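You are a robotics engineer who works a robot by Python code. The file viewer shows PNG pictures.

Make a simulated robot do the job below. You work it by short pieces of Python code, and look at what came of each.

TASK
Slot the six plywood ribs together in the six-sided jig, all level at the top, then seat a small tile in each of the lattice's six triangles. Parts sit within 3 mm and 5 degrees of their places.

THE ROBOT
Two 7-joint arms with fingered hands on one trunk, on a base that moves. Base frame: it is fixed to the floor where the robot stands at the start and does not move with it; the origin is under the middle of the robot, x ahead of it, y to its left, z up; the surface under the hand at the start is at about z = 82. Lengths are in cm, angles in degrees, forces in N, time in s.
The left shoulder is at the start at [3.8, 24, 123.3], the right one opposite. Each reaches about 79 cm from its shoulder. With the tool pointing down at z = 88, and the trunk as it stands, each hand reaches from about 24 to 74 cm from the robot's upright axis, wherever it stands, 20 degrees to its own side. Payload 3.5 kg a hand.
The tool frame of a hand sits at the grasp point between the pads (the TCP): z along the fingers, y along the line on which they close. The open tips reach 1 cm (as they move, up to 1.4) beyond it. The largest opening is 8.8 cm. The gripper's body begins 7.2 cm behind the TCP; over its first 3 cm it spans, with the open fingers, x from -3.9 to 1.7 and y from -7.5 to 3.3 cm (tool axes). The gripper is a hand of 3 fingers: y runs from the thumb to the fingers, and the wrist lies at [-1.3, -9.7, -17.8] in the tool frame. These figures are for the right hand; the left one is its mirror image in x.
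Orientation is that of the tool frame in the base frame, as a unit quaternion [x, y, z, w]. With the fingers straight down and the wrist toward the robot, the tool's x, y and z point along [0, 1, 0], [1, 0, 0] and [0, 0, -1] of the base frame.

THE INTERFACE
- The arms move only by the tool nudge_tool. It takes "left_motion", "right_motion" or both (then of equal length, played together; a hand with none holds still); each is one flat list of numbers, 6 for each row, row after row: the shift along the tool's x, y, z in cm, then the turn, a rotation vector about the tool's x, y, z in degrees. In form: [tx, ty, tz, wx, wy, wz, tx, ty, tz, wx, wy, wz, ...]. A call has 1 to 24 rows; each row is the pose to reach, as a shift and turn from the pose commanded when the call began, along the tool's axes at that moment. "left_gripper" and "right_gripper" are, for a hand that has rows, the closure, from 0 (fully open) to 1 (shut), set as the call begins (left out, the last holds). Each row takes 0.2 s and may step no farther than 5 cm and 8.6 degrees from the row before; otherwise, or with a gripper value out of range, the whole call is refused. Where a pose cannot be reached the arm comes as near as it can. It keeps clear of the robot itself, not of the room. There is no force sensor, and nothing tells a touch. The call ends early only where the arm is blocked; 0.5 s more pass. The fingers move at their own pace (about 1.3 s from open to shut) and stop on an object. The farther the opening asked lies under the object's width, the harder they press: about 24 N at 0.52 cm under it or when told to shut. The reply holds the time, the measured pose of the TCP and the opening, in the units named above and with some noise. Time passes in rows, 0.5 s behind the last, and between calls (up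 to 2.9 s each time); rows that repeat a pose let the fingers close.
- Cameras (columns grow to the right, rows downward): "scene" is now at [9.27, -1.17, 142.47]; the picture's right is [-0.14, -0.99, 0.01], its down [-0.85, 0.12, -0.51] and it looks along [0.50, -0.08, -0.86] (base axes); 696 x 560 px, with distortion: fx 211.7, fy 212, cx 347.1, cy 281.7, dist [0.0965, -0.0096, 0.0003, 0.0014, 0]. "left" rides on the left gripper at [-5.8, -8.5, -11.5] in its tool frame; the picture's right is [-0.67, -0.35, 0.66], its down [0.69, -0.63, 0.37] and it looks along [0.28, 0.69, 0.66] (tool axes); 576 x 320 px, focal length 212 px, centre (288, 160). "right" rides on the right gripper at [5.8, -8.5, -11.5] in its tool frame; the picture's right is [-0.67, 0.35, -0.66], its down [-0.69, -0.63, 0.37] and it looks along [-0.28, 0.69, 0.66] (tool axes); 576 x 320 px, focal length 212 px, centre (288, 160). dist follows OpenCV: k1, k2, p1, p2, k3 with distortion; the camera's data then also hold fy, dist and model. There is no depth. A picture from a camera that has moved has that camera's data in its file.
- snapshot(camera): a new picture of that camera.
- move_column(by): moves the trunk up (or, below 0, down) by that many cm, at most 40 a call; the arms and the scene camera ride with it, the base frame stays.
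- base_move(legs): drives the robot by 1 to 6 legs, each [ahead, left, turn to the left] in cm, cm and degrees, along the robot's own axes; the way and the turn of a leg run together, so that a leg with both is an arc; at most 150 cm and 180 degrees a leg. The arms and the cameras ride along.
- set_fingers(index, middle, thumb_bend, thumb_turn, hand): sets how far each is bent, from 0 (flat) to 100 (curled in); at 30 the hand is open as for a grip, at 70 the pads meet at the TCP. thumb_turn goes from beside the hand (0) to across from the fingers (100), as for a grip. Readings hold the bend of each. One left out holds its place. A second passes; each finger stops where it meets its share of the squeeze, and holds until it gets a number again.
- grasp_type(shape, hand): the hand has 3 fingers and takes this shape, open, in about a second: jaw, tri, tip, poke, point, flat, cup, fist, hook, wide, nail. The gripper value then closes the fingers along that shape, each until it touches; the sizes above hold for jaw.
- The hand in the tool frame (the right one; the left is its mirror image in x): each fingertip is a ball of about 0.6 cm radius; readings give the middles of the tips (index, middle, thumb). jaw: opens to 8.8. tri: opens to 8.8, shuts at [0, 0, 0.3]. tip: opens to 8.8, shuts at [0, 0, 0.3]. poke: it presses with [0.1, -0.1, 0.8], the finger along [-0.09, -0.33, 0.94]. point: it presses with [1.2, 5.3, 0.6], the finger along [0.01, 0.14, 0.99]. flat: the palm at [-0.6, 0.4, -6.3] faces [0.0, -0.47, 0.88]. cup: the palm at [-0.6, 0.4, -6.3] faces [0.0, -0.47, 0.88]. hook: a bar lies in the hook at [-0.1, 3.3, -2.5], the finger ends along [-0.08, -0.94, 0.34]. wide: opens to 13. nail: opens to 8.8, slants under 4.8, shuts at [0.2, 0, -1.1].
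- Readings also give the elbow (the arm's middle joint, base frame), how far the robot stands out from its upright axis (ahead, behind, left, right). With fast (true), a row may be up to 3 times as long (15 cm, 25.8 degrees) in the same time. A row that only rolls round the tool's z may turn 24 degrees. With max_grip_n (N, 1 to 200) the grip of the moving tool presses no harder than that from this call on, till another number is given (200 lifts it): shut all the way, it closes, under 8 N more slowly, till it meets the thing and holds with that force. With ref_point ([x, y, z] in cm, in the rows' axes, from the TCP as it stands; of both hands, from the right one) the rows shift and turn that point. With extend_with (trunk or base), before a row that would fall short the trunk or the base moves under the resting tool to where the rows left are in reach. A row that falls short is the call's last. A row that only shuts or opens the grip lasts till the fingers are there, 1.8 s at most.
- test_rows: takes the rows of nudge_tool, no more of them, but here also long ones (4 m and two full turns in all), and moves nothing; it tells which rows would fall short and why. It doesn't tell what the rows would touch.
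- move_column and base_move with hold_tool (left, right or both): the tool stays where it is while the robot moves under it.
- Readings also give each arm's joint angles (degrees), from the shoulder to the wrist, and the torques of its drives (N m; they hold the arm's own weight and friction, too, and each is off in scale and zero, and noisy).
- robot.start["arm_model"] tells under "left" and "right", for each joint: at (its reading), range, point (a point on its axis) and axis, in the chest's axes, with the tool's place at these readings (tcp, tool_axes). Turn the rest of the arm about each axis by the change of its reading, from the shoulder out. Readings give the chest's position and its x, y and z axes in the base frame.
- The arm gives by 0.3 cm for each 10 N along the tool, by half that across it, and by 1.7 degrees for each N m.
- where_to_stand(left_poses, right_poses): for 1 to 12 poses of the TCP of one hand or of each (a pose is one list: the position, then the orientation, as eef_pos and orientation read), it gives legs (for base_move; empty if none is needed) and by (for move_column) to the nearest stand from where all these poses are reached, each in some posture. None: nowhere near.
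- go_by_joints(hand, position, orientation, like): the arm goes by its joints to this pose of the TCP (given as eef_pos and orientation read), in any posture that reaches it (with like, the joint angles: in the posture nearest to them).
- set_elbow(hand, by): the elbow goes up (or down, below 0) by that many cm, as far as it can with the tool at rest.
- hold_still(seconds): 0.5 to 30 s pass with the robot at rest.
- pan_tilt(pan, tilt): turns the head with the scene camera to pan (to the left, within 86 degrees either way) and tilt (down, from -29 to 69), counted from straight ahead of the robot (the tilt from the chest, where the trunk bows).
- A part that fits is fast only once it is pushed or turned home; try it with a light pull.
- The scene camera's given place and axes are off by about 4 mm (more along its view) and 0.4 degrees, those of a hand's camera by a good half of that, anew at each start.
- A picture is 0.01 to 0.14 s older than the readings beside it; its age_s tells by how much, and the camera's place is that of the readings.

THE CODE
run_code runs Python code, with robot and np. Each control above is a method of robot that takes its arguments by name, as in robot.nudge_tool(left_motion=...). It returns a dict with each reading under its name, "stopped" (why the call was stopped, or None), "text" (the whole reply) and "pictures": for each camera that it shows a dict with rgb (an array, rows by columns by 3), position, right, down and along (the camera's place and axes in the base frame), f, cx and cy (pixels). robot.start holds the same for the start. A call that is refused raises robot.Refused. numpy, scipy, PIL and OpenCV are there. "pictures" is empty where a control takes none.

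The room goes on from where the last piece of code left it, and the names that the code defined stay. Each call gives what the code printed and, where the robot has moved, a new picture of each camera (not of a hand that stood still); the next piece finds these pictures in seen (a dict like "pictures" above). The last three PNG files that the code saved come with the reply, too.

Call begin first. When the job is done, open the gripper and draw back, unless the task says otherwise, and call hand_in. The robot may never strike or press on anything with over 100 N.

Request:
begin()

```text
The code runs in /workdir/runs/start0.
t: 0.0
left_eef_pos: [43.54, 26.83, 108.07]
left_orientation: [0.707, 0.707, 0.0, -0.001]
left_width: 8.79
left_shape: jaw
left_bend: [30.0, 30.0, 30.0, 97.0]
left_fingertips: [[-0.55, 4.85, 0.14], [0.91, 5.02, 0.31], [0.05, -5.02, 0.14]]
left_joint angles: [31.9, 35.2, 2.2, 129.9, 100.6, -154.7, 94.7]
left_joint torques: [10.15, 3.39, 1.94, 2.45, -0.2, -0.06, 0.13]
left_elbow: [20.11, 39.7, 103.31]
right_eef_pos: [40.22, -51.83, 115.41]
right_orientation: [0.707, 0.707, 0.001, 0.0]
right_width: 8.74
right_shape: jaw
right_bend: [30.0, 30.0, 30.0, 97.0]
right_fingertips: [[0.48, 4.91, 0.21], [-0.85, 5.01, 0.3], [0.04, -5.11, 0.05]]
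right_joint angles: [-2.3, 82.6, 31.9, 102.5, 111.9, -96.5, 37.3]
right_joint torques: [6.67, 11.45, 4.28, -0.26, -0.03, 0.21, 0.04]
right_elbow: [4.54, -54.03, 120.6]
trunk travel left (down, up): [-30.7, 14.7]
robot x, y, heading: [-0.33, 0.09, 0.0]
stands out: [49.8, 23.0, 46.7, 60.9]
chest position: [-1.02, -0.06, 123.19]
chest axes: [[0.9982, 0.0001, -0.0606], [0.0, 1.0, 0.0009], [0.0606, -0.0009, 0.9982]]
head pan, tilt: [-8.3, 56.0]
at 0 s; pictures: scene, right, left
```

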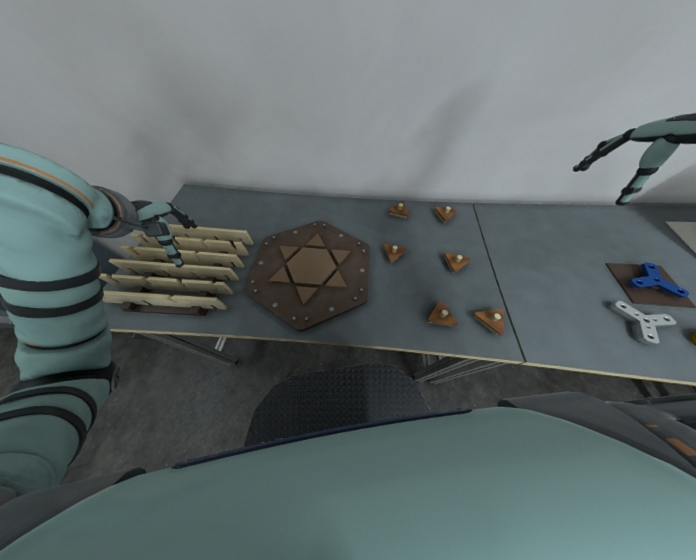

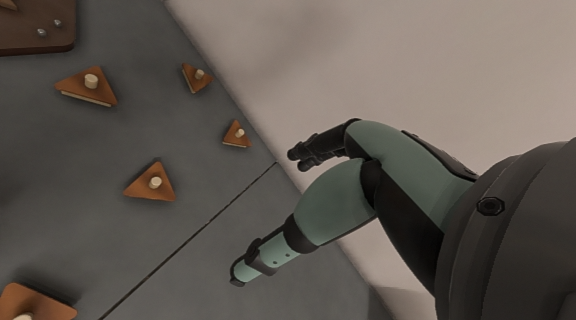

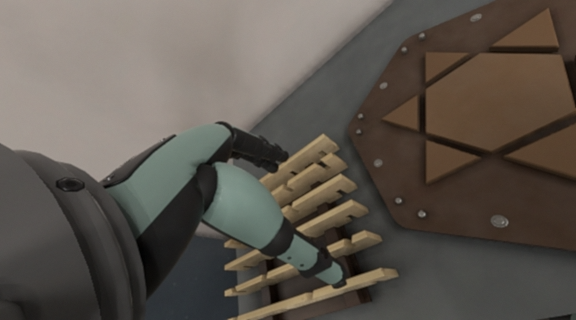

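```python
from PIL import Image
import cv2, json
s=robot.start
print(s.keys())
for k,p in s['pictures'].items():
    print(k,{a:(b if a!='rgb' else b.shape) for a,b in p.items()})
print(s['arm_model'])
def crop(p,x0,y0,x1,y1,sc,name):
    im=Image.fromarray(np.asarray(p['rgb']).astype(np.uint8)).crop((x0,y0,x1,y1))
    im=im.resize((int((x1-x0)*sc),int((y1-y0)*sc)),Image.LANCZOS); im.save(name)
crop(s['pictures']['scene'],80,190,390,350,4,'a.png')
crop(s['pictures']['left'],200,0,576,320,3,'b.png')
crop(s['pictures']['scene'],340,180,540,350,5,'c.png')
```

```text
dict_keys(['stopped', 'text', 't', 'left_eef_pos', 'left_orientation', 'left_width', 'left_shape', 'left_bend', 'left_fingertips', 'left_joint angles', 'left_joint torques', 'left_elbow', 'right_eef_pos', 'right_orientation', 'right_width', 'right_shape', 'right_bend', 'right_fingertips', 'right_joint angles', 'right_joint torques', 'right_elbow', 'trunk travel left (down, up)', 'robot x, y, heading', 'stands out', 'chest position', 'chest axes', 'head pan, tilt', 'pictures', 'arm_model'])
scene {'position': array([  9.27,  -1.17, 142.47]), 'right': array([-0.1441, -0.9895,  0.0079]), 'down': array([-0.8525,  0.1201, -0.5087]), 'along': array([ 0.5025, -0.08  , -0.8609]), 'f': 211.7, 'cx': 347.1, 'cy': 281.7, 'fy': 212.0, 'dist': array([ 0.0965, -0.0096,  0.0003,  0.0014,  0.    ]), 'model': 'radial', 'age_s': 0.049, 'rgb': (560, 696, 3)}
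right {'position': array([ 31.48, -45.92, 127.01]), 'right': array([ 0.3494, -0.6713,  0.6537]), 'down': array([-0.6293, -0.685 , -0.3672]), 'along': array([ 0.6942, -0.283 , -0.6618]), 'f': 212.2, 'cx': 288.0, 'cy': 160.0, 'age_s': 0.039, 'rgb': (320, 576, 3)}
left {'position': array([ 34.92,  20.94, 119.62]), 'right': array([-0.3488, -0.6688, -0.6565]), 'down': array([-0.629 ,  0.6863, -0.3651]), 'along': array([ 0.6948,  0.2856, -0.6601]), 'f': 212.2, 'cx': 288.0, 'cy': 160.0, 'age_s': 0.041, 'rgb': (320, 576, 3)}
{'left': {'at': [31.86, 35.18, 2.17, 129.91, 100.63, -154.66, 94.75], 'range': [[-66.0, 170.0], [-23.0, 147.0], [-147.0, 147.0], [2.0, 144.0], [-164.0, 164.0], [-164.0, 164.0], [-172.0, 172.0]], 'point': [[3.8, 17.41, 0.09], [4.85, 24.06, 0.38], [9.39, 28.88, -5.77], [22.43, 39.76, -18.58], [28.06, 36.71, -11.44], [34.33, 28.21, 4.88], [37.91, 28.21, 0.7]], 'axis': [[0.0004, -0.9556, -0.2947], [0.8485, -0.1556, 0.5058], [-0.5031, -0.5332, 0.6801], [0.1959, -0.8369, -0.5111], [-0.3229, 0.4371, -0.8394], [-0.9808, 0.0719, -0.1812], [-0.6502, 0.0007, 0.7598]], 'slides': [False, False, False, False, False, False, False], 'tcp': [45.1, 26.93, -12.27], 'tool_axes': [[0.0004, 1.0, -0.0006], [0.9981, -0.0003, 0.0621], [0.0621, -0.0007, -0.9981]]}, 'right': {'at': [-2.3, 82.58, 31.87, 102.52, 111.9, -96.46, 37.28], 'range': [[-66.0, 170.0], [-23.0, 147.0], [-147.0, 147.0], [2.0, 144.0], [-164.0, 164.0], [-164.0, 164.0], [-172.0, 172.0]], 'point': [[3.79, -17.19, 0.13], [3.71, -23.93, 0.13], [3.56, -32.89, -1.02], [5.72, -54.02, -2.3], [13.99, -55.59, 2.3], [30.51, -52.89, 12.18], [34.09, -52.9, 8.0]], 'axis': [[-0.0005, -0.9551, 0.2964], [-0.9993, 0.0119, 0.0367], [-0.0165, -0.9916, -0.128], [-0.498, -0.1028, 0.861], [0.85, 0.1388, 0.5082], [0.724, -0.6887, -0.0386],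 [0.6497, -0.0007, -0.7602]], 'slides': [False, False, False, False, False, False, False], 'tcp': [41.27, -51.64, -4.98], 'tool_axes': [[-0.0005, 1.0, -0.0013], [0.9981, 0.0006, 0.0614], [0.0614, -0.0013, -0.9981]]}}
at 0 s; pictures: a.png, b.png, c.png
```

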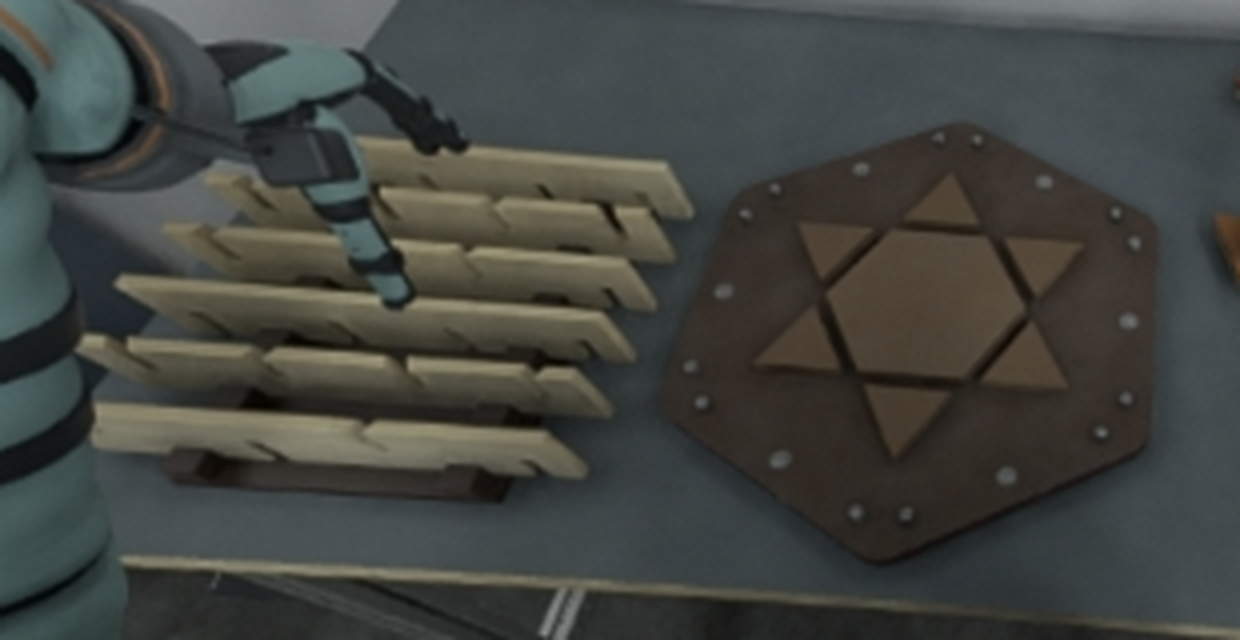

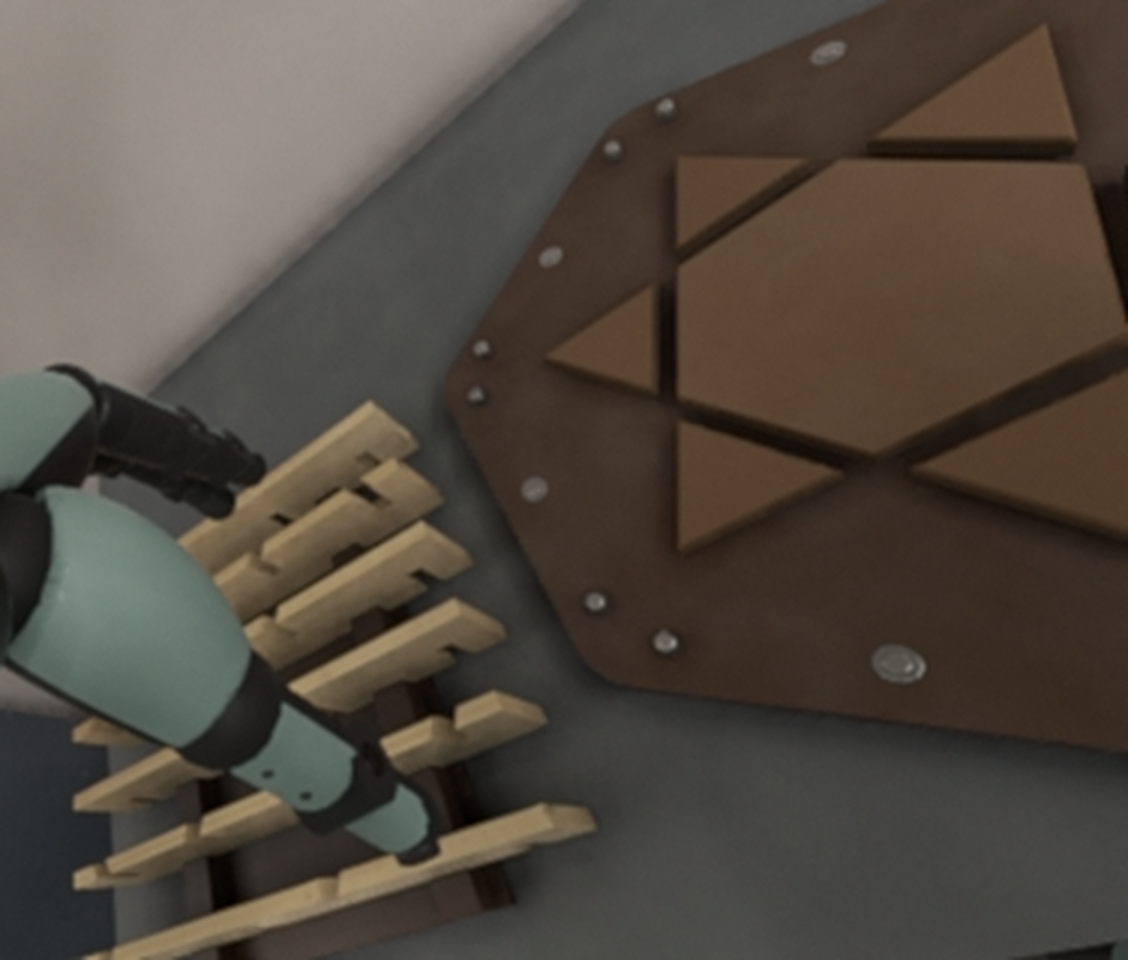

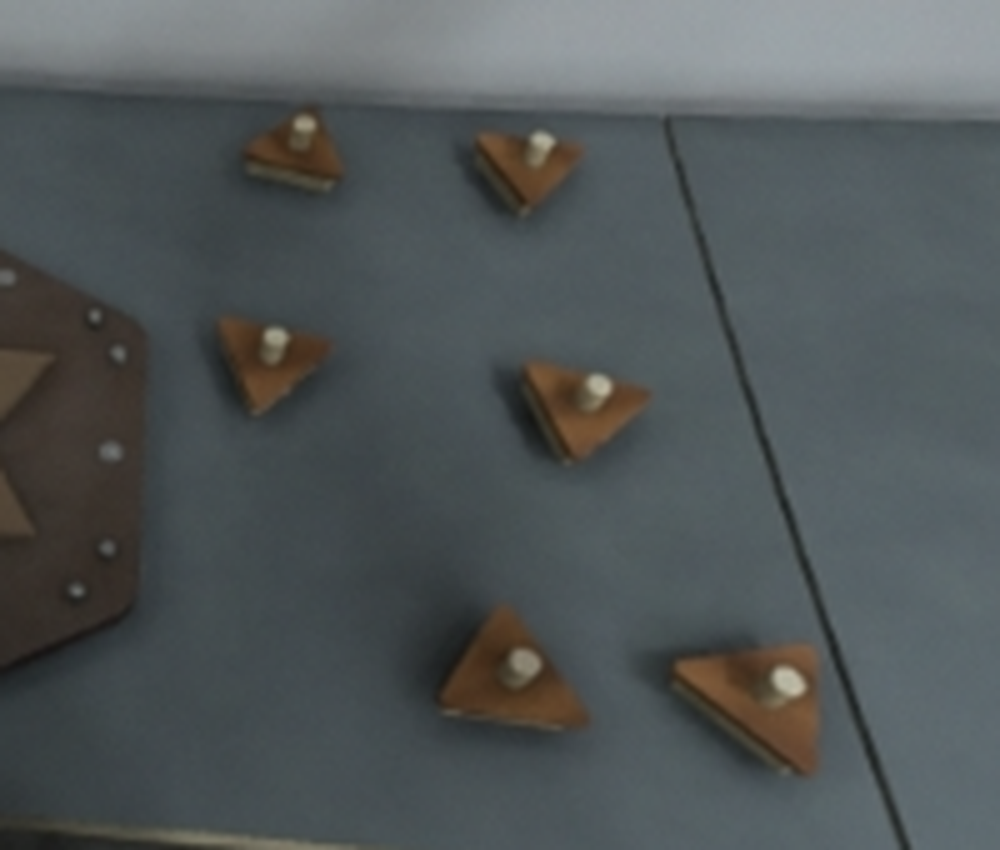

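```python
import pickle
from scipy.spatial.transform import Rotation as Rot, Slerp
from scipy.optimize import least_squares
from PIL import ImageDraw
np.set_printoptions(precision=2,suppress=True,linewidth=160)
def camR(p):
    M=np.array([p['right'],p['down'],p['along']],float)
    U,_,Vt=np.linalg.svd(M); return U@Vt
def Kd(p):
    K=np.array([[p['f'],0,p['cx']],[0,p.get('fy',p['f']),p['cy']],[0,0,1.]])
    return K,np.array(p.get('dist',np.zeros(5)),float)
def proj(p,X):
    X=np.atleast_2d(np.array(X,float)); c=(X-p['position'])@camR(p).T
    K,d=Kd(p); x=c[:,0]/c[:,2]; y=c[:,1]/c[:,2]; r2=x*x+y*y
    k=1+d[0]*r2+d[1]*r2*r2+d[4]*r2**3
    xd=x*k+2*d[2]*x*y+d[3]*(r2+2*x*x); yd=y*k+d[2]*(r2+2*y*y)+2*d[3]*x*y
    return np.stack([K[0,0]*xd+K[0,2],K[1,1]*yd+K[1,2]],1)
def ray(p,uv):
    K,d=Kd(p); uv=np.atleast_2d(np.array(uv,float))
    n=cv2.undistortPointsIter(uv.reshape(-1,1,2),K,d,None,None,(3,50,1e-9)).reshape(-1,2)
    r=np.c_[n,np.ones(len(n))]@camR(p); return r/np.linalg.norm(r,axis=1)[:,None]
def onz(p,uv,z):
    r=ray(p,uv); t=(z-p['position'][2])/r[:,2]; return p['position']+r*t[:,None]
def tri(obs):
    A=np.zeros((3,3));b=np.zeros(3)
    for p,uv in obs:
        r=ray(p,uv)[0]; M=np.eye(3)-np.outer(r,r); A+=M; b+=M@p['position']
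    X=np.linalg.solve(A,b); return X,[proj(p,X)[0]-uv for p,uv in obs]
def ortho(p,x0,x1,y0,y1,z,res=20,name=None,grid=0):
    # picture: up=+x, left=+y
    xs=np.arange(x1,x0,-1/res); ys=np.arange(y1,y0,-1/res)
    XX,YY=np.meshgrid(xs,ys,indexing='ij')
    P=np.c_[XX.ravel(),YY.ravel(),np.full(XX.size,z)]
    uv=proj(p,P); uv[((P-p['position'])@np.array(p['along']))<1]=-100
    uv=uv.reshape(XX.shape+(2,)).astype(np.float32)
    im=cv2.remap(np.asarray(p['rgb']).astype(np.uint8),uv[...,0],uv[...,1],cv2.INTER_CUBIC)
    if grid:
        im=im.copy()
        for x in np.arange(np.ceil(x0/grid)*grid,x1,grid):
            r=int(round((x1-x)*res)); cv2.line(im,(0,r),(12,r),(255,255,0),1); cv2.putText(im,'%g'%x,(14,r+4),0,0.4,(255,255,0),1)
            for y in np.arange(np.ceil(y0/grid)*grid,y1,grid):
                cv2.circle(im,(int(round((y1-y)*res)),r),1,(0,255,255),-1)
        for y in np.arange(np.ceil(y0/grid)*grid,y1,grid):
            c=int(round((y1-y)*res)); cv2.line(im,(c,0),(c,12),(255,255,0),1); cv2.putText(im,'%g'%y,(c-8,26),0,0.4,(255,255,0),1)
    if name: Image.fromarray(im).save(name)
    return im
S0=s['pictures']
ortho(S0['scene'],15,75,-50,55,82,12,'a.png',5)
print(tri([(S0['scene'],(80+895/4,190+458/4)),(S0['left'],(200+1130/3,540/3))]))
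print(tri([(S0['scene'],(80+755/4,190+363/4)),(S0['left'],(200+680/3,552/3))]))
print(tri([(S0['scene'],(80+798/4,190+223/4)),(S0['left'],(200+546/3,357/3))]))
print(tri([(S0['scene'],(80+950/4,190+172/4)),(S0['left'],(200+678/3,157/3))]))
print(tri([(S0['scene'],(80+1083/4,190+245/4)),(S0['left'],(200+1046/3,23/3))]))
print(tri([(S0['scene'],(80+668/4,190+162/4)),(S0['left'],(200+372/3,402/3))]))
print(tri([(S0['scene'],(80+550/4,190+432/4)),(S0['left'],(200+548/3,805/3))]))
```

```text
(array([38.64,  7.67, 81.65]), [array([ 0.27, -0.47]), array([0.45, 1.46])])
(array([47.98, 18.45, 82.64]), [array([-0.21,  0.34]), array([-0.15, -0.81])])
(array([62.21, 15.04, 83.07]), [array([ 0.03, -0.42]), array([0.4 , 0.65])])
(array([66.06,  1.19, 83.67]), [array([-0.01, -0.51]), array([0.62, 0.75])])
(array([56.23, -9.81, 83.41]), [array([ 0.07, -0.71]), array([1.05, 1.41])])
(array([66.91, 24.91, 86.88]), [array([-0.03, -0.26]), array([0.26, 0.32])])
(array([41.13, 30.36, 87.51]), [array([-0.44,  0.23]), array([ 0.27, -0.86])])
at 0 s; pictures: a.png
```

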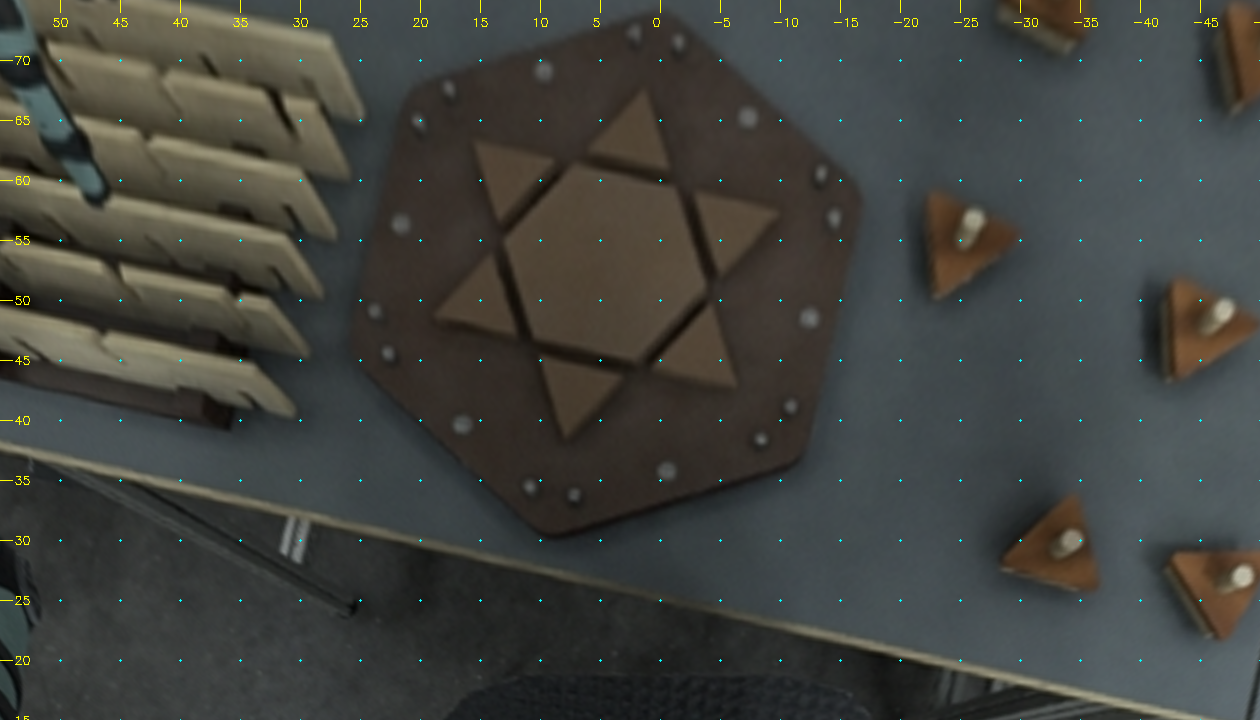

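```python
ST={'r':s}
LOG=[]
def upd(r):
    if 'left_eef_pos' in r: ST['r']=r
    if r.get('stopped'): print('STOPPED:',r['stopped'])
    return r
def pose(h,r=None):
    r=r or ST['r']; return np.array(r[h+'_eef_pos'],float),Rot.from_quat(r[h+'_orientation'])
def rd(n=1):
    return upd(robot.hold_still(seconds=0.5))
def Rdown(yaw=0):
    return Rot.from_euler('z',yaw,degrees=True)*Rot.from_matrix(np.array([[0,1,0],[1,0,0],[0,0,-1.]]).T)
def mkrows(p0,R0,wps,step=3.0,astep=6.0):
    rows=[];pa,Ra=p0,R0
    for pb,Rb in wps:
        pb=np.array(pb,float); dv=(Ra.inv()*Rb).as_rotvec()
        n=int(max(1,np.ceil(np.linalg.norm(pb-pa)/step-1e-6),np.ceil(np.degrees(np.linalg.norm(dv))/astep-1e-6)))
        for i in range(1,n+1):
            rows.append((pa+(pb-pa)*i/n,Ra*Rot.from_rotvec(dv*i/n)))
        pa,Ra=pb,Rb
    return rows
def flat(p0,R0,rows):
    o=[]
    for p,R in rows: o+=list(R0.inv().apply(p-p0))+list((R0.inv()*R).as_rotvec(degrees=True))
    return [float(x) for x in o]
CMD={}
def sync(h): CMD[h]=pose(h)
def show(h):
    p,R=pose(h); r=ST['r']
    e=''
    if h in CMD: e='err %s rot %s'%(p-CMD[h][0],(R*CMD[h][1].inv()).as_rotvec(degrees=True))
    print(h,p,'w',r[h+'_width'],e,'q',np.array(r[h+'_joint angles']).round(0))
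def mv(h,pos=None,R=None,wps=None,grip=None,step=3.0,astep=6.0,hold=0,quiet=False,**kw):
    if h not in CMD: sync(h)
    p0,R0=CMD[h]
    if wps is None: wps=[(p0 if pos is None else pos,R0 if R is None else R)]
    rows=mkrows(p0,R0,wps,step,astep); rows+= [rows[-1]]*hold
    while rows:
        ch,rows=rows[:24],rows[24:]
        a={h+'_motion':flat(*CMD[h],ch)}
        if grip is not None: a[h+'_gripper']=float(grip)
        r=upd(getattr(robot,'nudge_tool')(**a,**kw))
        CMD[h]=ch[-1]
        if r.get('stopped'):
            print(r['text'][:600]); sync(h); break
    if not quiet: show(h)
    return r
def test(h,wps):
    p0,R0=CMD.get(h,pose(h))
    r=robot.test_rows(**{h+'_motion':flat(p0,R0,[(np.array(p,float),R) for p,R in wps])}); print(r['text']); return r
def snap(c):
    r=robot.snapshot(camera=c); upd(r); p=dict(r['pictures'][c]); p['cam']=c; p['read']={k:v for k,v in r.items() if k not in('pictures','text')}; LOG.append(p); return p
def big(p,name,sc=2.2):
    h,w=p['rgb'].shape[:2]; crop(p,0,0,w,h,sc,name)
r=mv('left',[35,15,120],Rdown(0))
print(r['text'])
print(r.keys())
r=upd(robot.pan_tilt(pan=25,tilt=50))
print(r['text'])
```

```text
left [ 34.75  14.94 120.14] w 8.79 err [-0.25 -0.06  0.14] rot [0.08 0.08 0.  ] q [  83.   65.  -38.  141.  134. -138.  141.]
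t: 2.6
left_eef_pos: [34.75, 14.94, 120.14]
left_orientation: [0.707, 0.707, 0.0, -0.001]
left_width: 8.79
left_shape: jaw
left_bend: [30.0, 30.0, 30.0, 97.0]
left_fingertips: [[-0.55, 4.85, 0.14], [0.91, 5.02, 0.31], [0.05, -5.02, 0.14]]
left_joint angles: [83.3, 64.6, -38.4, 140.9, 133.6, -137.7, 140.7]
left_joint torques: [10.37, 1.89, 3.29, -1.99, -0.52, -0.24, 0.06]
left_elbow: [27.13, 43.66, 129.16]
right_eef_pos: [40.21, -51.85, 115.42]
right_orientation: [0.707, 0.707, 0.001, -0.001]
right_width: 8.75
right_shape: jaw
right_bend: [30.0, 30.0, 30.0, 97.0]
right_fingertips: [[0.48, 4.91, 0.21], [-0.85, 5.01, 0.3], [0.04, -5.11, 0.05]]
right_joint angles: [-2.3, 82.6, 31.8, 102.5, 112.0, -96.4, 37.3]
right_joint torques: [5.91, 11.1, 4.46, -0.02, 0.03, 0.18, 0.03]
right_elbow: [4.61, -54.05, 120.44]
left joints allow a turn about the tool's z of: [110.0, -80.0]
trunk travel left (down, up): [-30.7, 14.7]
robot x, y, heading: [-0.33, 0.09, 0.0]
stands out: [46.4, 23.0, 50.6, 61.0]
chest position: [-1.03, -0.08, 123.22]
chest axes: [[0.9982, 0.0, -0.0603], [0.0, 1.0, 0.0011], [0.0603, -0.0011, 0.9982]]
head pan, tilt: [-8.3, 56.0]
dict_keys(['stopped', 'text', 't', 'left_eef_pos', 'left_orientation', 'left_width', 'left_shape', 'left_bend', 'left_fingertips', 'left_joint angles', 'left_joint torques', 'left_elbow', 'right_eef_pos', 'right_orientation', 'right_width', 'right_shape', 'right_bend', 'right_fingertips', 'right_joint angles', 'right_joint torques', 'right_elbow', "left joints allow a turn about the tool's z of", 'trunk travel left (down, up)', 'robot x, y, heading', 'stands out', 'chest position', 'chest axes', 'head pan, tilt', 'pictures'])
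t: 4.0
left_eef_pos: [34.76, 14.94, 120.13]
left_orientation: [0.707, 0.707, 0.0, -0.001]
left_width: 8.79
left_shape: jaw
left_bend: [30.0, 30.0, 30.0, 97.0]
left_fingertips: [[-0.55, 4.85, 0.14], [0.91, 5.02, 0.31], [0.05, -5.02, 0.14]]
left_joint angles: [83.3, 64.6, -38.4, 140.9, 133.6, -137.7, 140.7]
left_joint torques: [10.98, 1.05, 3.67, -1.9, -0.48, -0.27, 0.09]
left_elbow: [27.13, 43.66, 129.16]
right_eef_pos: [40.22, -51.85, 115.41]
right_orientation: [0.707, 0.707, 0.001, -0.001]
right_width: 8.75
right_shape: jaw
right_bend: [30.0, 30.0, 30.0, 97.0]
right_fingertips: [[0.48, 4.91, 0.21], [-0.85, 5.01, 0.3], [0.04, -5.11, 0.05]]
right_joint angles: [-2.3, 82.6, 31.8, 102.5, 112.0, -96.5, 37.3]
right_joint torques: [6.6, 11.43, 4.32, -0.2, -0.01, 0.21, 0.06]
right_elbow: [4.61, -54.05, 120.44]
trunk travel left (down, up): [-30.7, 14.7]
robot x, y, heading: [-0.33, 0.09, 0.0]
stands out: [46.5, 23.0, 50.6, 61.0]
chest position: [-1.02, -0.08, 123.22]
chest axes: [[0.9982, 0.0001, -0.0604], [0.0, 1.0, 0.001], [0.0604, -0.001, 0.9982]]
head pan, tilt: [25.1, 50.0]
at 4 s; pictures: scene, left
```

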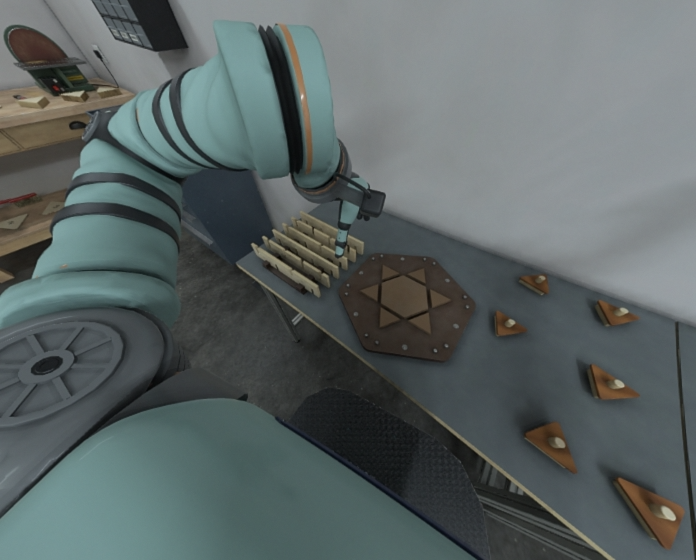

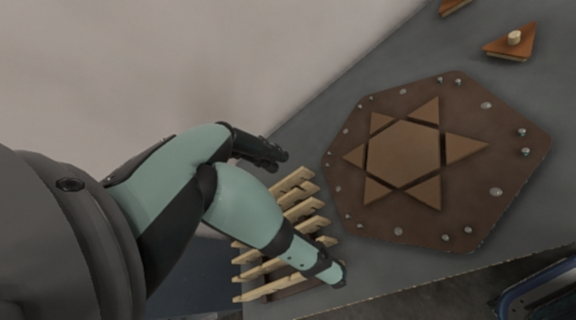

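```python
def camtool(h,p=None,r=None):
    P,R=pose(h,r); return R.inv().apply(p['position']-P), (camR(p)@R.as_matrix())
for h in('left','right'):
    print(camtool(h,S0[h],s))
p=snap('left'); print(camtool('left',p)); 
ps=snap('scene')
crop(ps,230,190,490,380,4.5,'a.png')
test('left',[([42,48,104],Rdown(35))])
r=mv('left',[42,48,104],Rdown(35))
p=snap('left'); big(p,'b.png')
```

```text
(array([ -5.87,  -8.64, -11.55]), array([[-0.67, -0.35,  0.66],
       [ 0.69, -0.63,  0.37],
       [ 0.28,  0.7 ,  0.66]]))
(array([  5.93,  -8.72, -11.6 ]), array([[-0.67,  0.35, -0.65],
       [-0.69, -0.63,  0.37],
       [-0.28,  0.69,  0.66]]))
(array([ -5.9 ,  -8.45, -11.43]), array([[-0.67, -0.35,  0.66],
       [ 0.69, -0.63,  0.37],
       [ 0.29,  0.7 ,  0.66]]))
every row is in reach
left fingertips at the last pose, as now bent (base frame): [[46.1, 50.4, 103.9], [45.4, 51.6, 103.8], [37.7, 45.1, 104.0]]
left [ 41.74  48.1  104.16] w 8.79 err [-0.26  0.1   0.16] rot [-0.11 -0.2  -0.03] q [  10.   56.   16.  117.   78. -121.   85.]
at 7 s; pictures: scene, left, a.png, b.png
```

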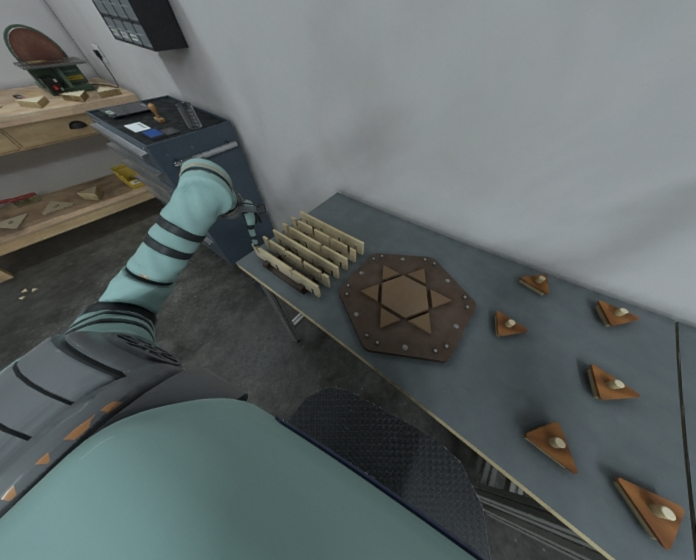

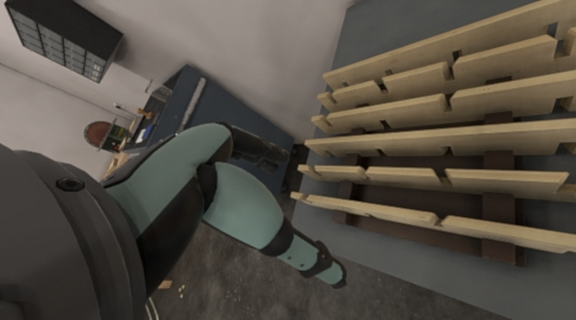

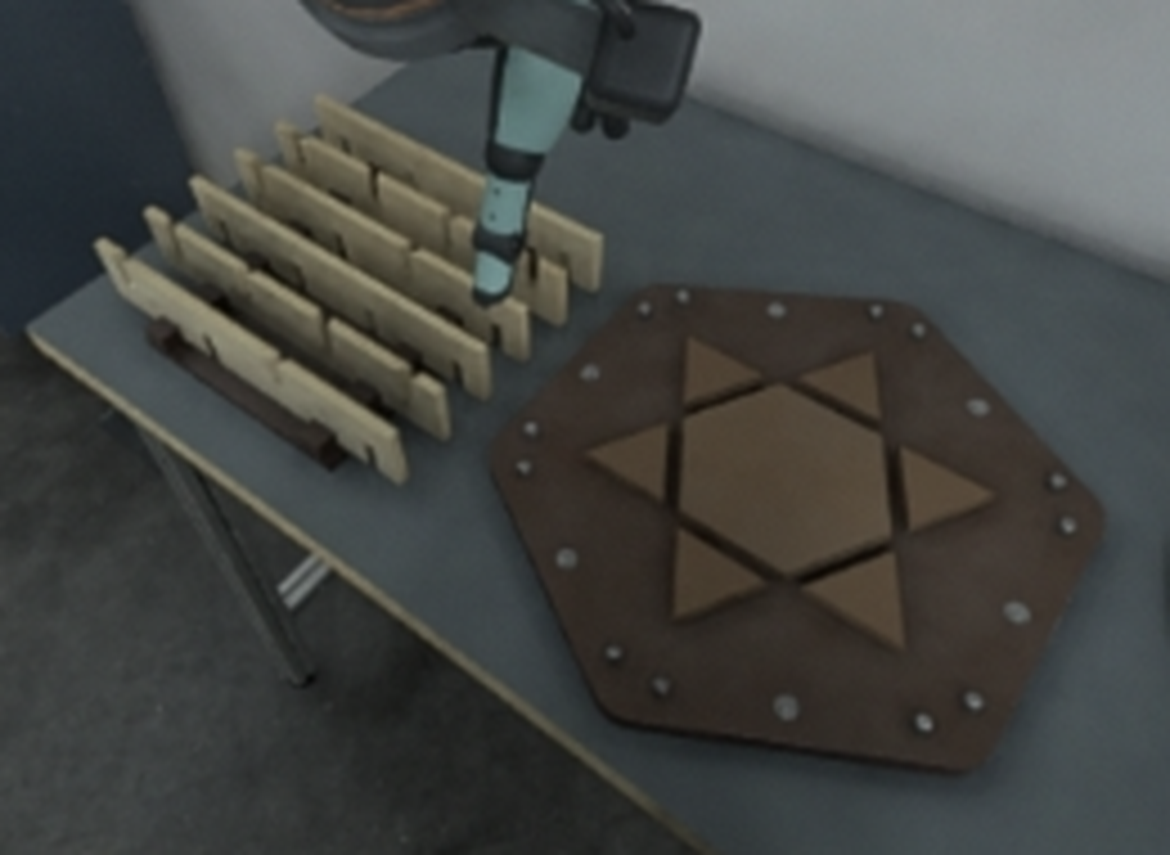

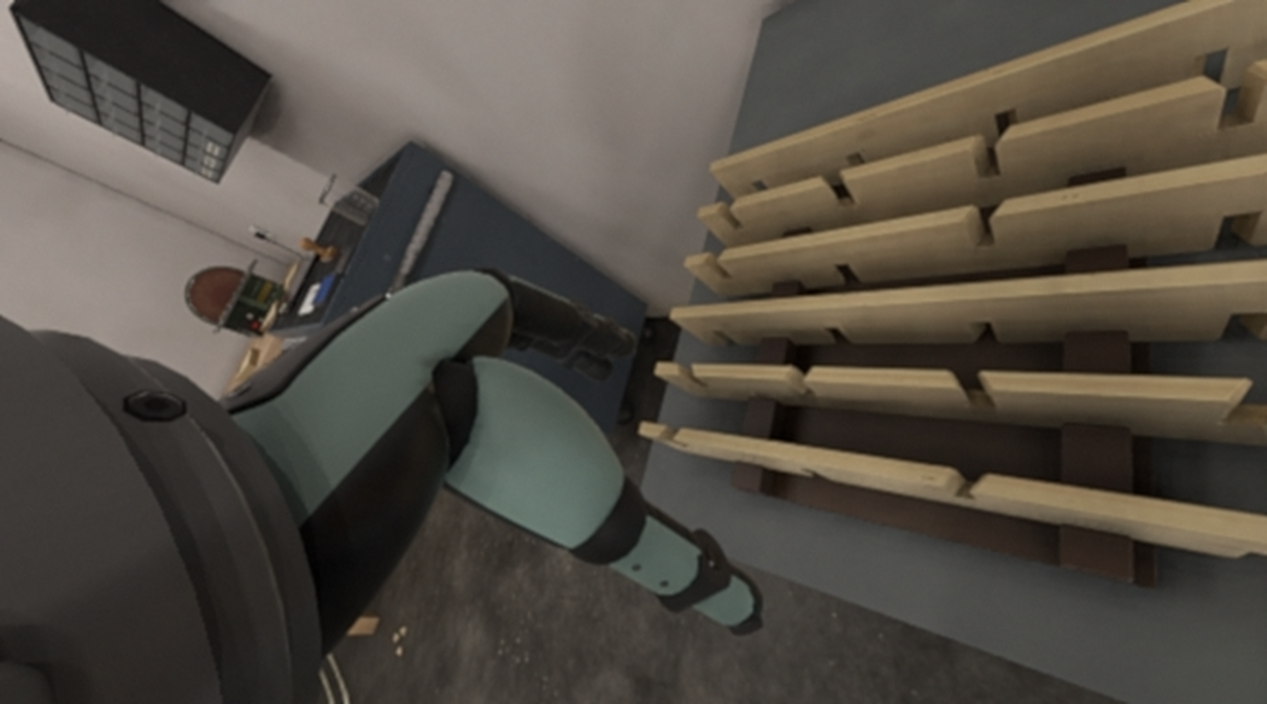

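```python
for i in range(3):
    p=snap('left'); print(p['position'],pose('left')[0],camtool('left',p)[0])
def lookpose(h,cam,yaw,pitch=0,roll=0):
    R=Rot.from_euler('z',yaw,degrees=True)*Rot.from_euler('y',pitch,degrees=True)*Rot.from_euler('x',roll,degrees=True)*Rdown(0)
    c=np.array([-5.8 if h=='left' else 5.8,-8.5,-11.5])
    return np.array(cam,float)-R.apply(c),R
w=lookpose('left',[50,42,112],30,15)
print(w[0]); test('left',[w])
mv('left',*w); pA=snap('left'); big(pA,'a.png')
ortho(pA,35,75,20,70,87,24,'b.png',5)
```

```text
[ 37.92  38.49 115.59] [ 41.74  48.1  104.16] [ -5.73  -8.62 -11.43]
[ 37.92  38.49 115.59] [ 41.74  48.1  104.16] [ -5.73  -8.62 -11.43]
[ 37.92  38.49 115.59] [ 41.74  48.1  104.16] [ -5.73  -8.62 -11.43]
[51.63 49.64 98.69]
every row is in reach
left fingertips at the last pose, as now bent (base frame): [[55.7, 51.5, 97.4], [55.1, 52.8, 97.2], [47.2, 47.2, 100.0]]
left [51.52 49.75 98.7 ] w 8.79 err [-0.11  0.11  0.01] rot [-0.34  0.12 -0.29] q [  34.   51.    2.   78.   76. -114.   64.]
at 8 s; pictures: scene, left, a.png, b.png
```

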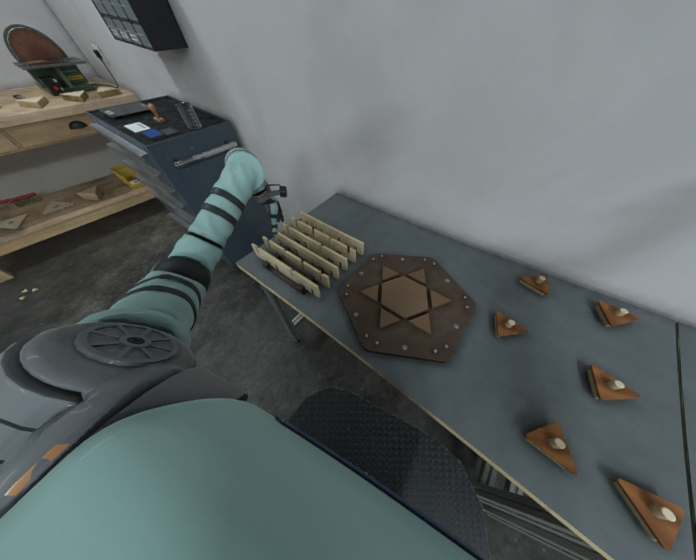

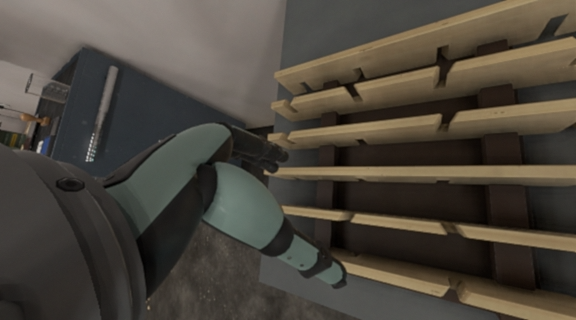

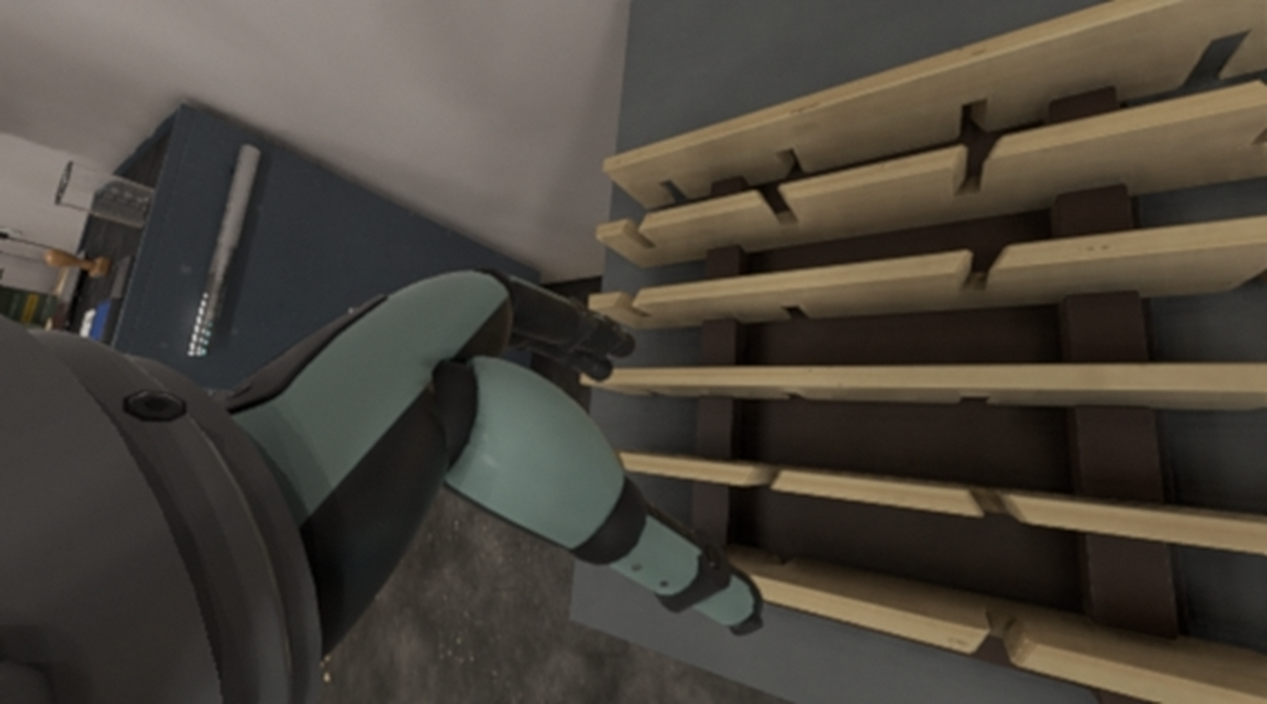

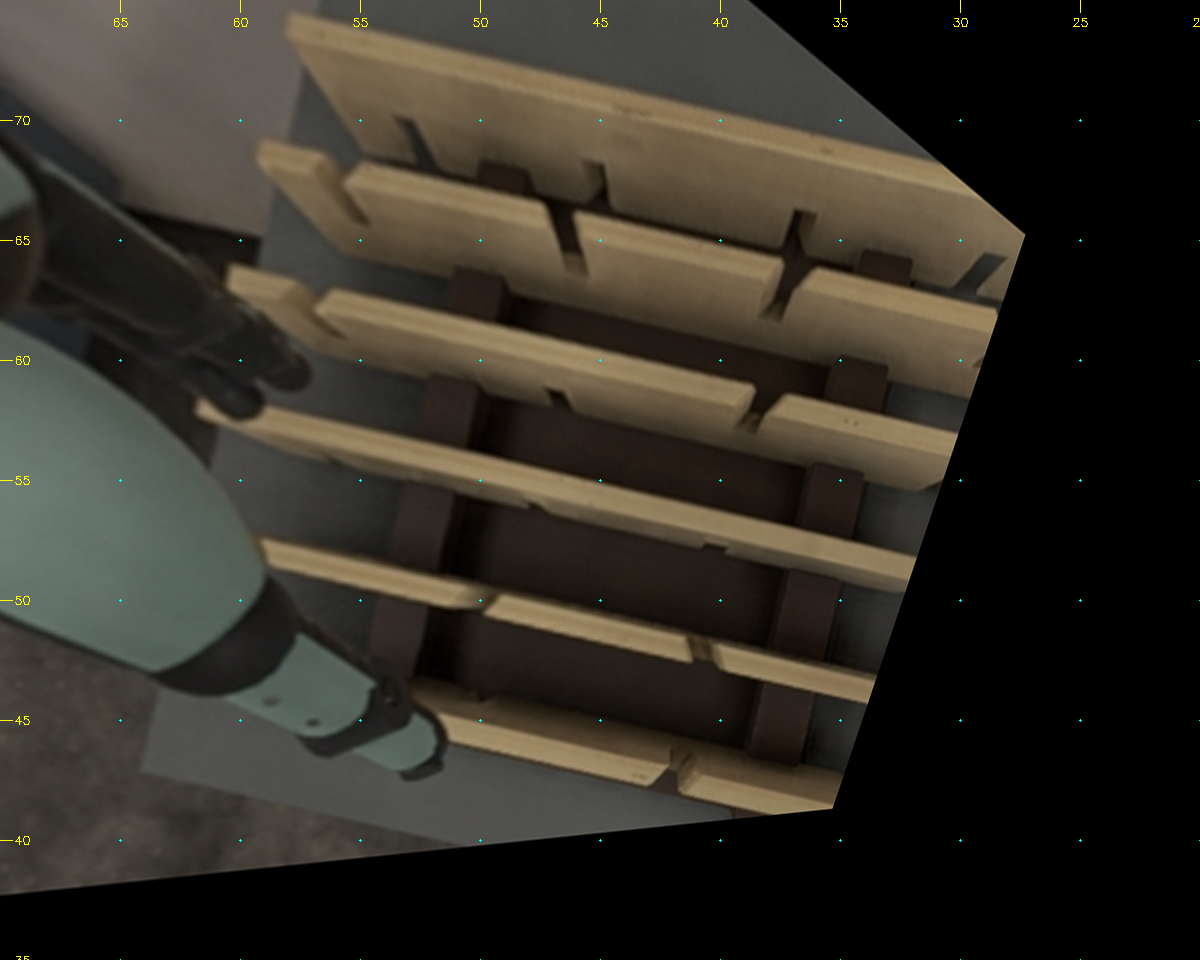

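```python
print(camtool('left',pA))
w=lookpose('left',[33,46,104],25,5)
print(w[0]); test('left',[w])
mv('left',wps=[([40,53,101],w[1]),w]); pB=snap('left'); big(pB,'a.png')
print(camtool('left',pB))
w=lookpose('left',[48,33,110],20,15)
print(w[0]); 
mv('left',wps=[([38,52,101],w[1]),w]); pC=snap('left'); big(pC,'b.png')
print(camtool('left',pC))
```

```text
(array([ -5.84,  -8.63, -11.59]), array([[-0.67, -0.35,  0.66],
       [ 0.69, -0.63,  0.37],
       [ 0.28,  0.69,  0.66]]))
[37.31 54.41 91.8 ]
every row is in reach
left fingertips at the last pose, as now bent (base frame): [[41.8, 56.0, 91.3], [41.2, 57.3, 91.2], [32.6, 52.3, 92.2]]
left [37.19 54.44 91.79] w 8.79 err [-0.12  0.03 -0.01] rot [-0.26 -0.16  0.11] q [ -4.  45.  25. 104.  67. -95.  44.]
(array([ -5.74,  -8.54, -11.38]), array([[-0.67, -0.35,  0.66],
       [ 0.69, -0.63,  0.37],
       [ 0.29,  0.7 ,  0.66]]))
[50.93 40.24 96.69]
left [50.84 40.14 96.8 ] w 8.79 err [-0.09 -0.1   0.11] rot [-0.04 -0.06  0.22] q [  32.   48.   -6.   91.   78. -116.   71.]
(array([ -5.67,  -8.47, -11.58]), array([[-0.67, -0.35,  0.66],
       [ 0.69, -0.63,  0.36],
       [ 0.29,  0.69,  0.66]]))
at 13 s; pictures: scene, left, a.png, b.png
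```

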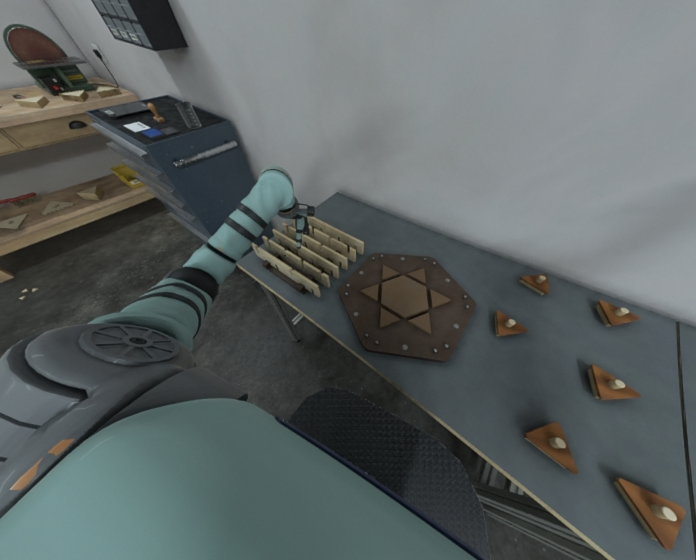

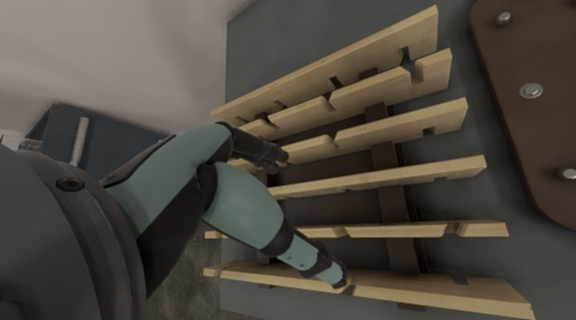

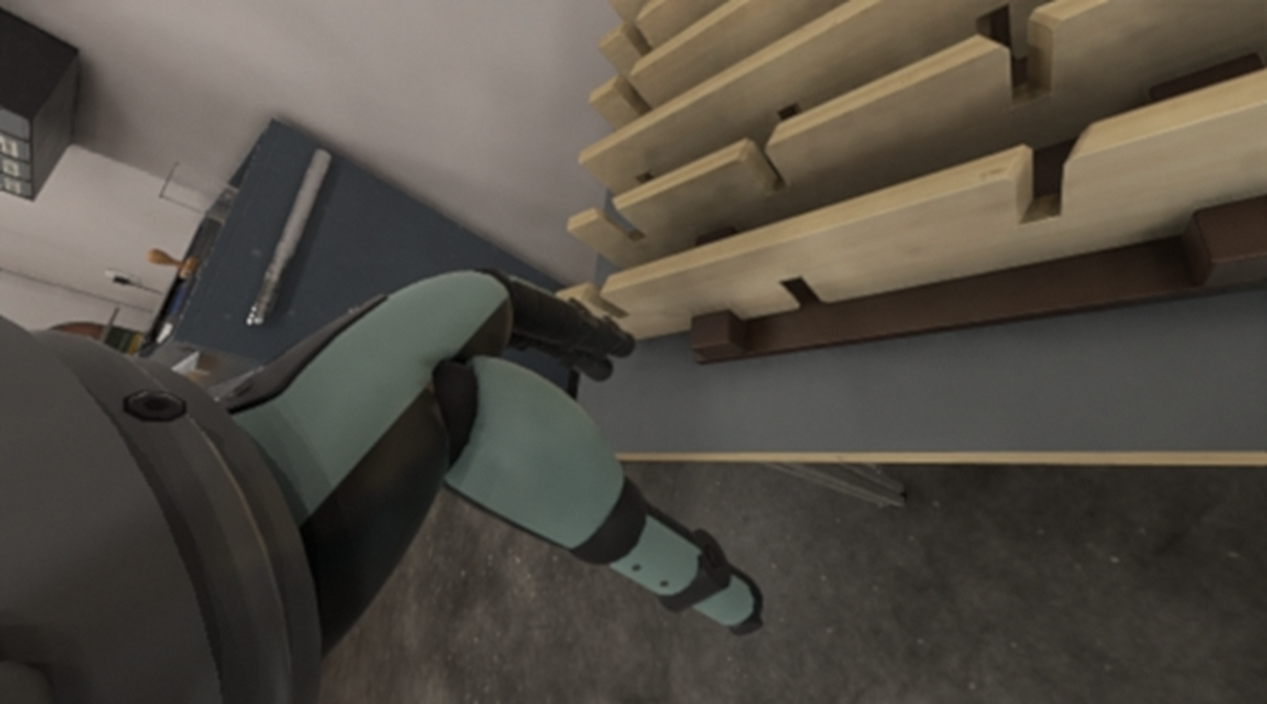

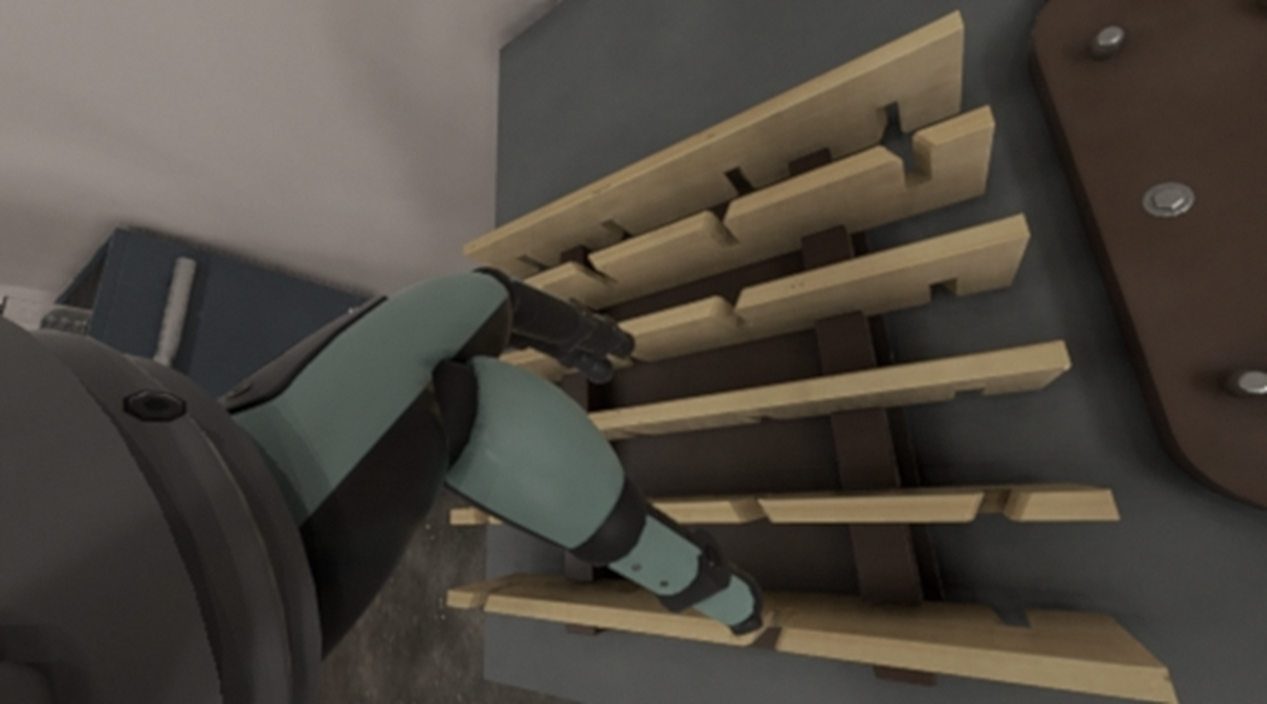

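```python
JP=[]
def jshot(pos,R,name=None):
    mv('left',pos,R); robot.hold_still(seconds=0.5); p=snap('left'); JP.append(p); print(camtool('left',p)[0])
    if name: big(p,name)
    return p
test('left',[([50,22,100],Rdown(20)),([56,14,96],Rdown(48)),([48,12,96],Rdown(-12)),([45,0,96],Rdown(-72)),([45,-2,96],Rdown(-132))])
jshot([50,22,100],Rdown(20),'a.png')
jshot([56,14,96],Rdown(48),'b.png')
jshot([48,16,94],Rdown(-12),'c.png')
```

```text
every row is in reach
left fingertips at the last pose, as now bent (base frame): [[41.1, -5.3, 96.0], [42.1, -6.3, 95.9], [48.1, 1.7, 96.1]]
left [ 49.84  22.01 100.15] w 8.79 err [-0.16  0.01  0.15] rot [ 0.12 -0.23  0.11] q [  37.   34.  -22.  114.   67. -134.  105.]
[ -5.94  -8.59 -11.48]
left [55.78 14.04 96.05] w 8.79 err [-0.22  0.04  0.05] rot [ 0.11 -0.04  0.06] q [  49.   12.  -28.   83.   52. -143.  133.]
[ -5.99  -8.53 -11.59]
left [47.74 15.93 94.16] w 8.79 err [-0.26 -0.07  0.16] rot [ 0.16 -0.02 -0.18] q [ 36.  44. -37. 115.  60. -95.  72.]
[ -5.81  -8.6  -11.53]
at 21 s; pictures: scene, left, a.png, b.png, c.png
```

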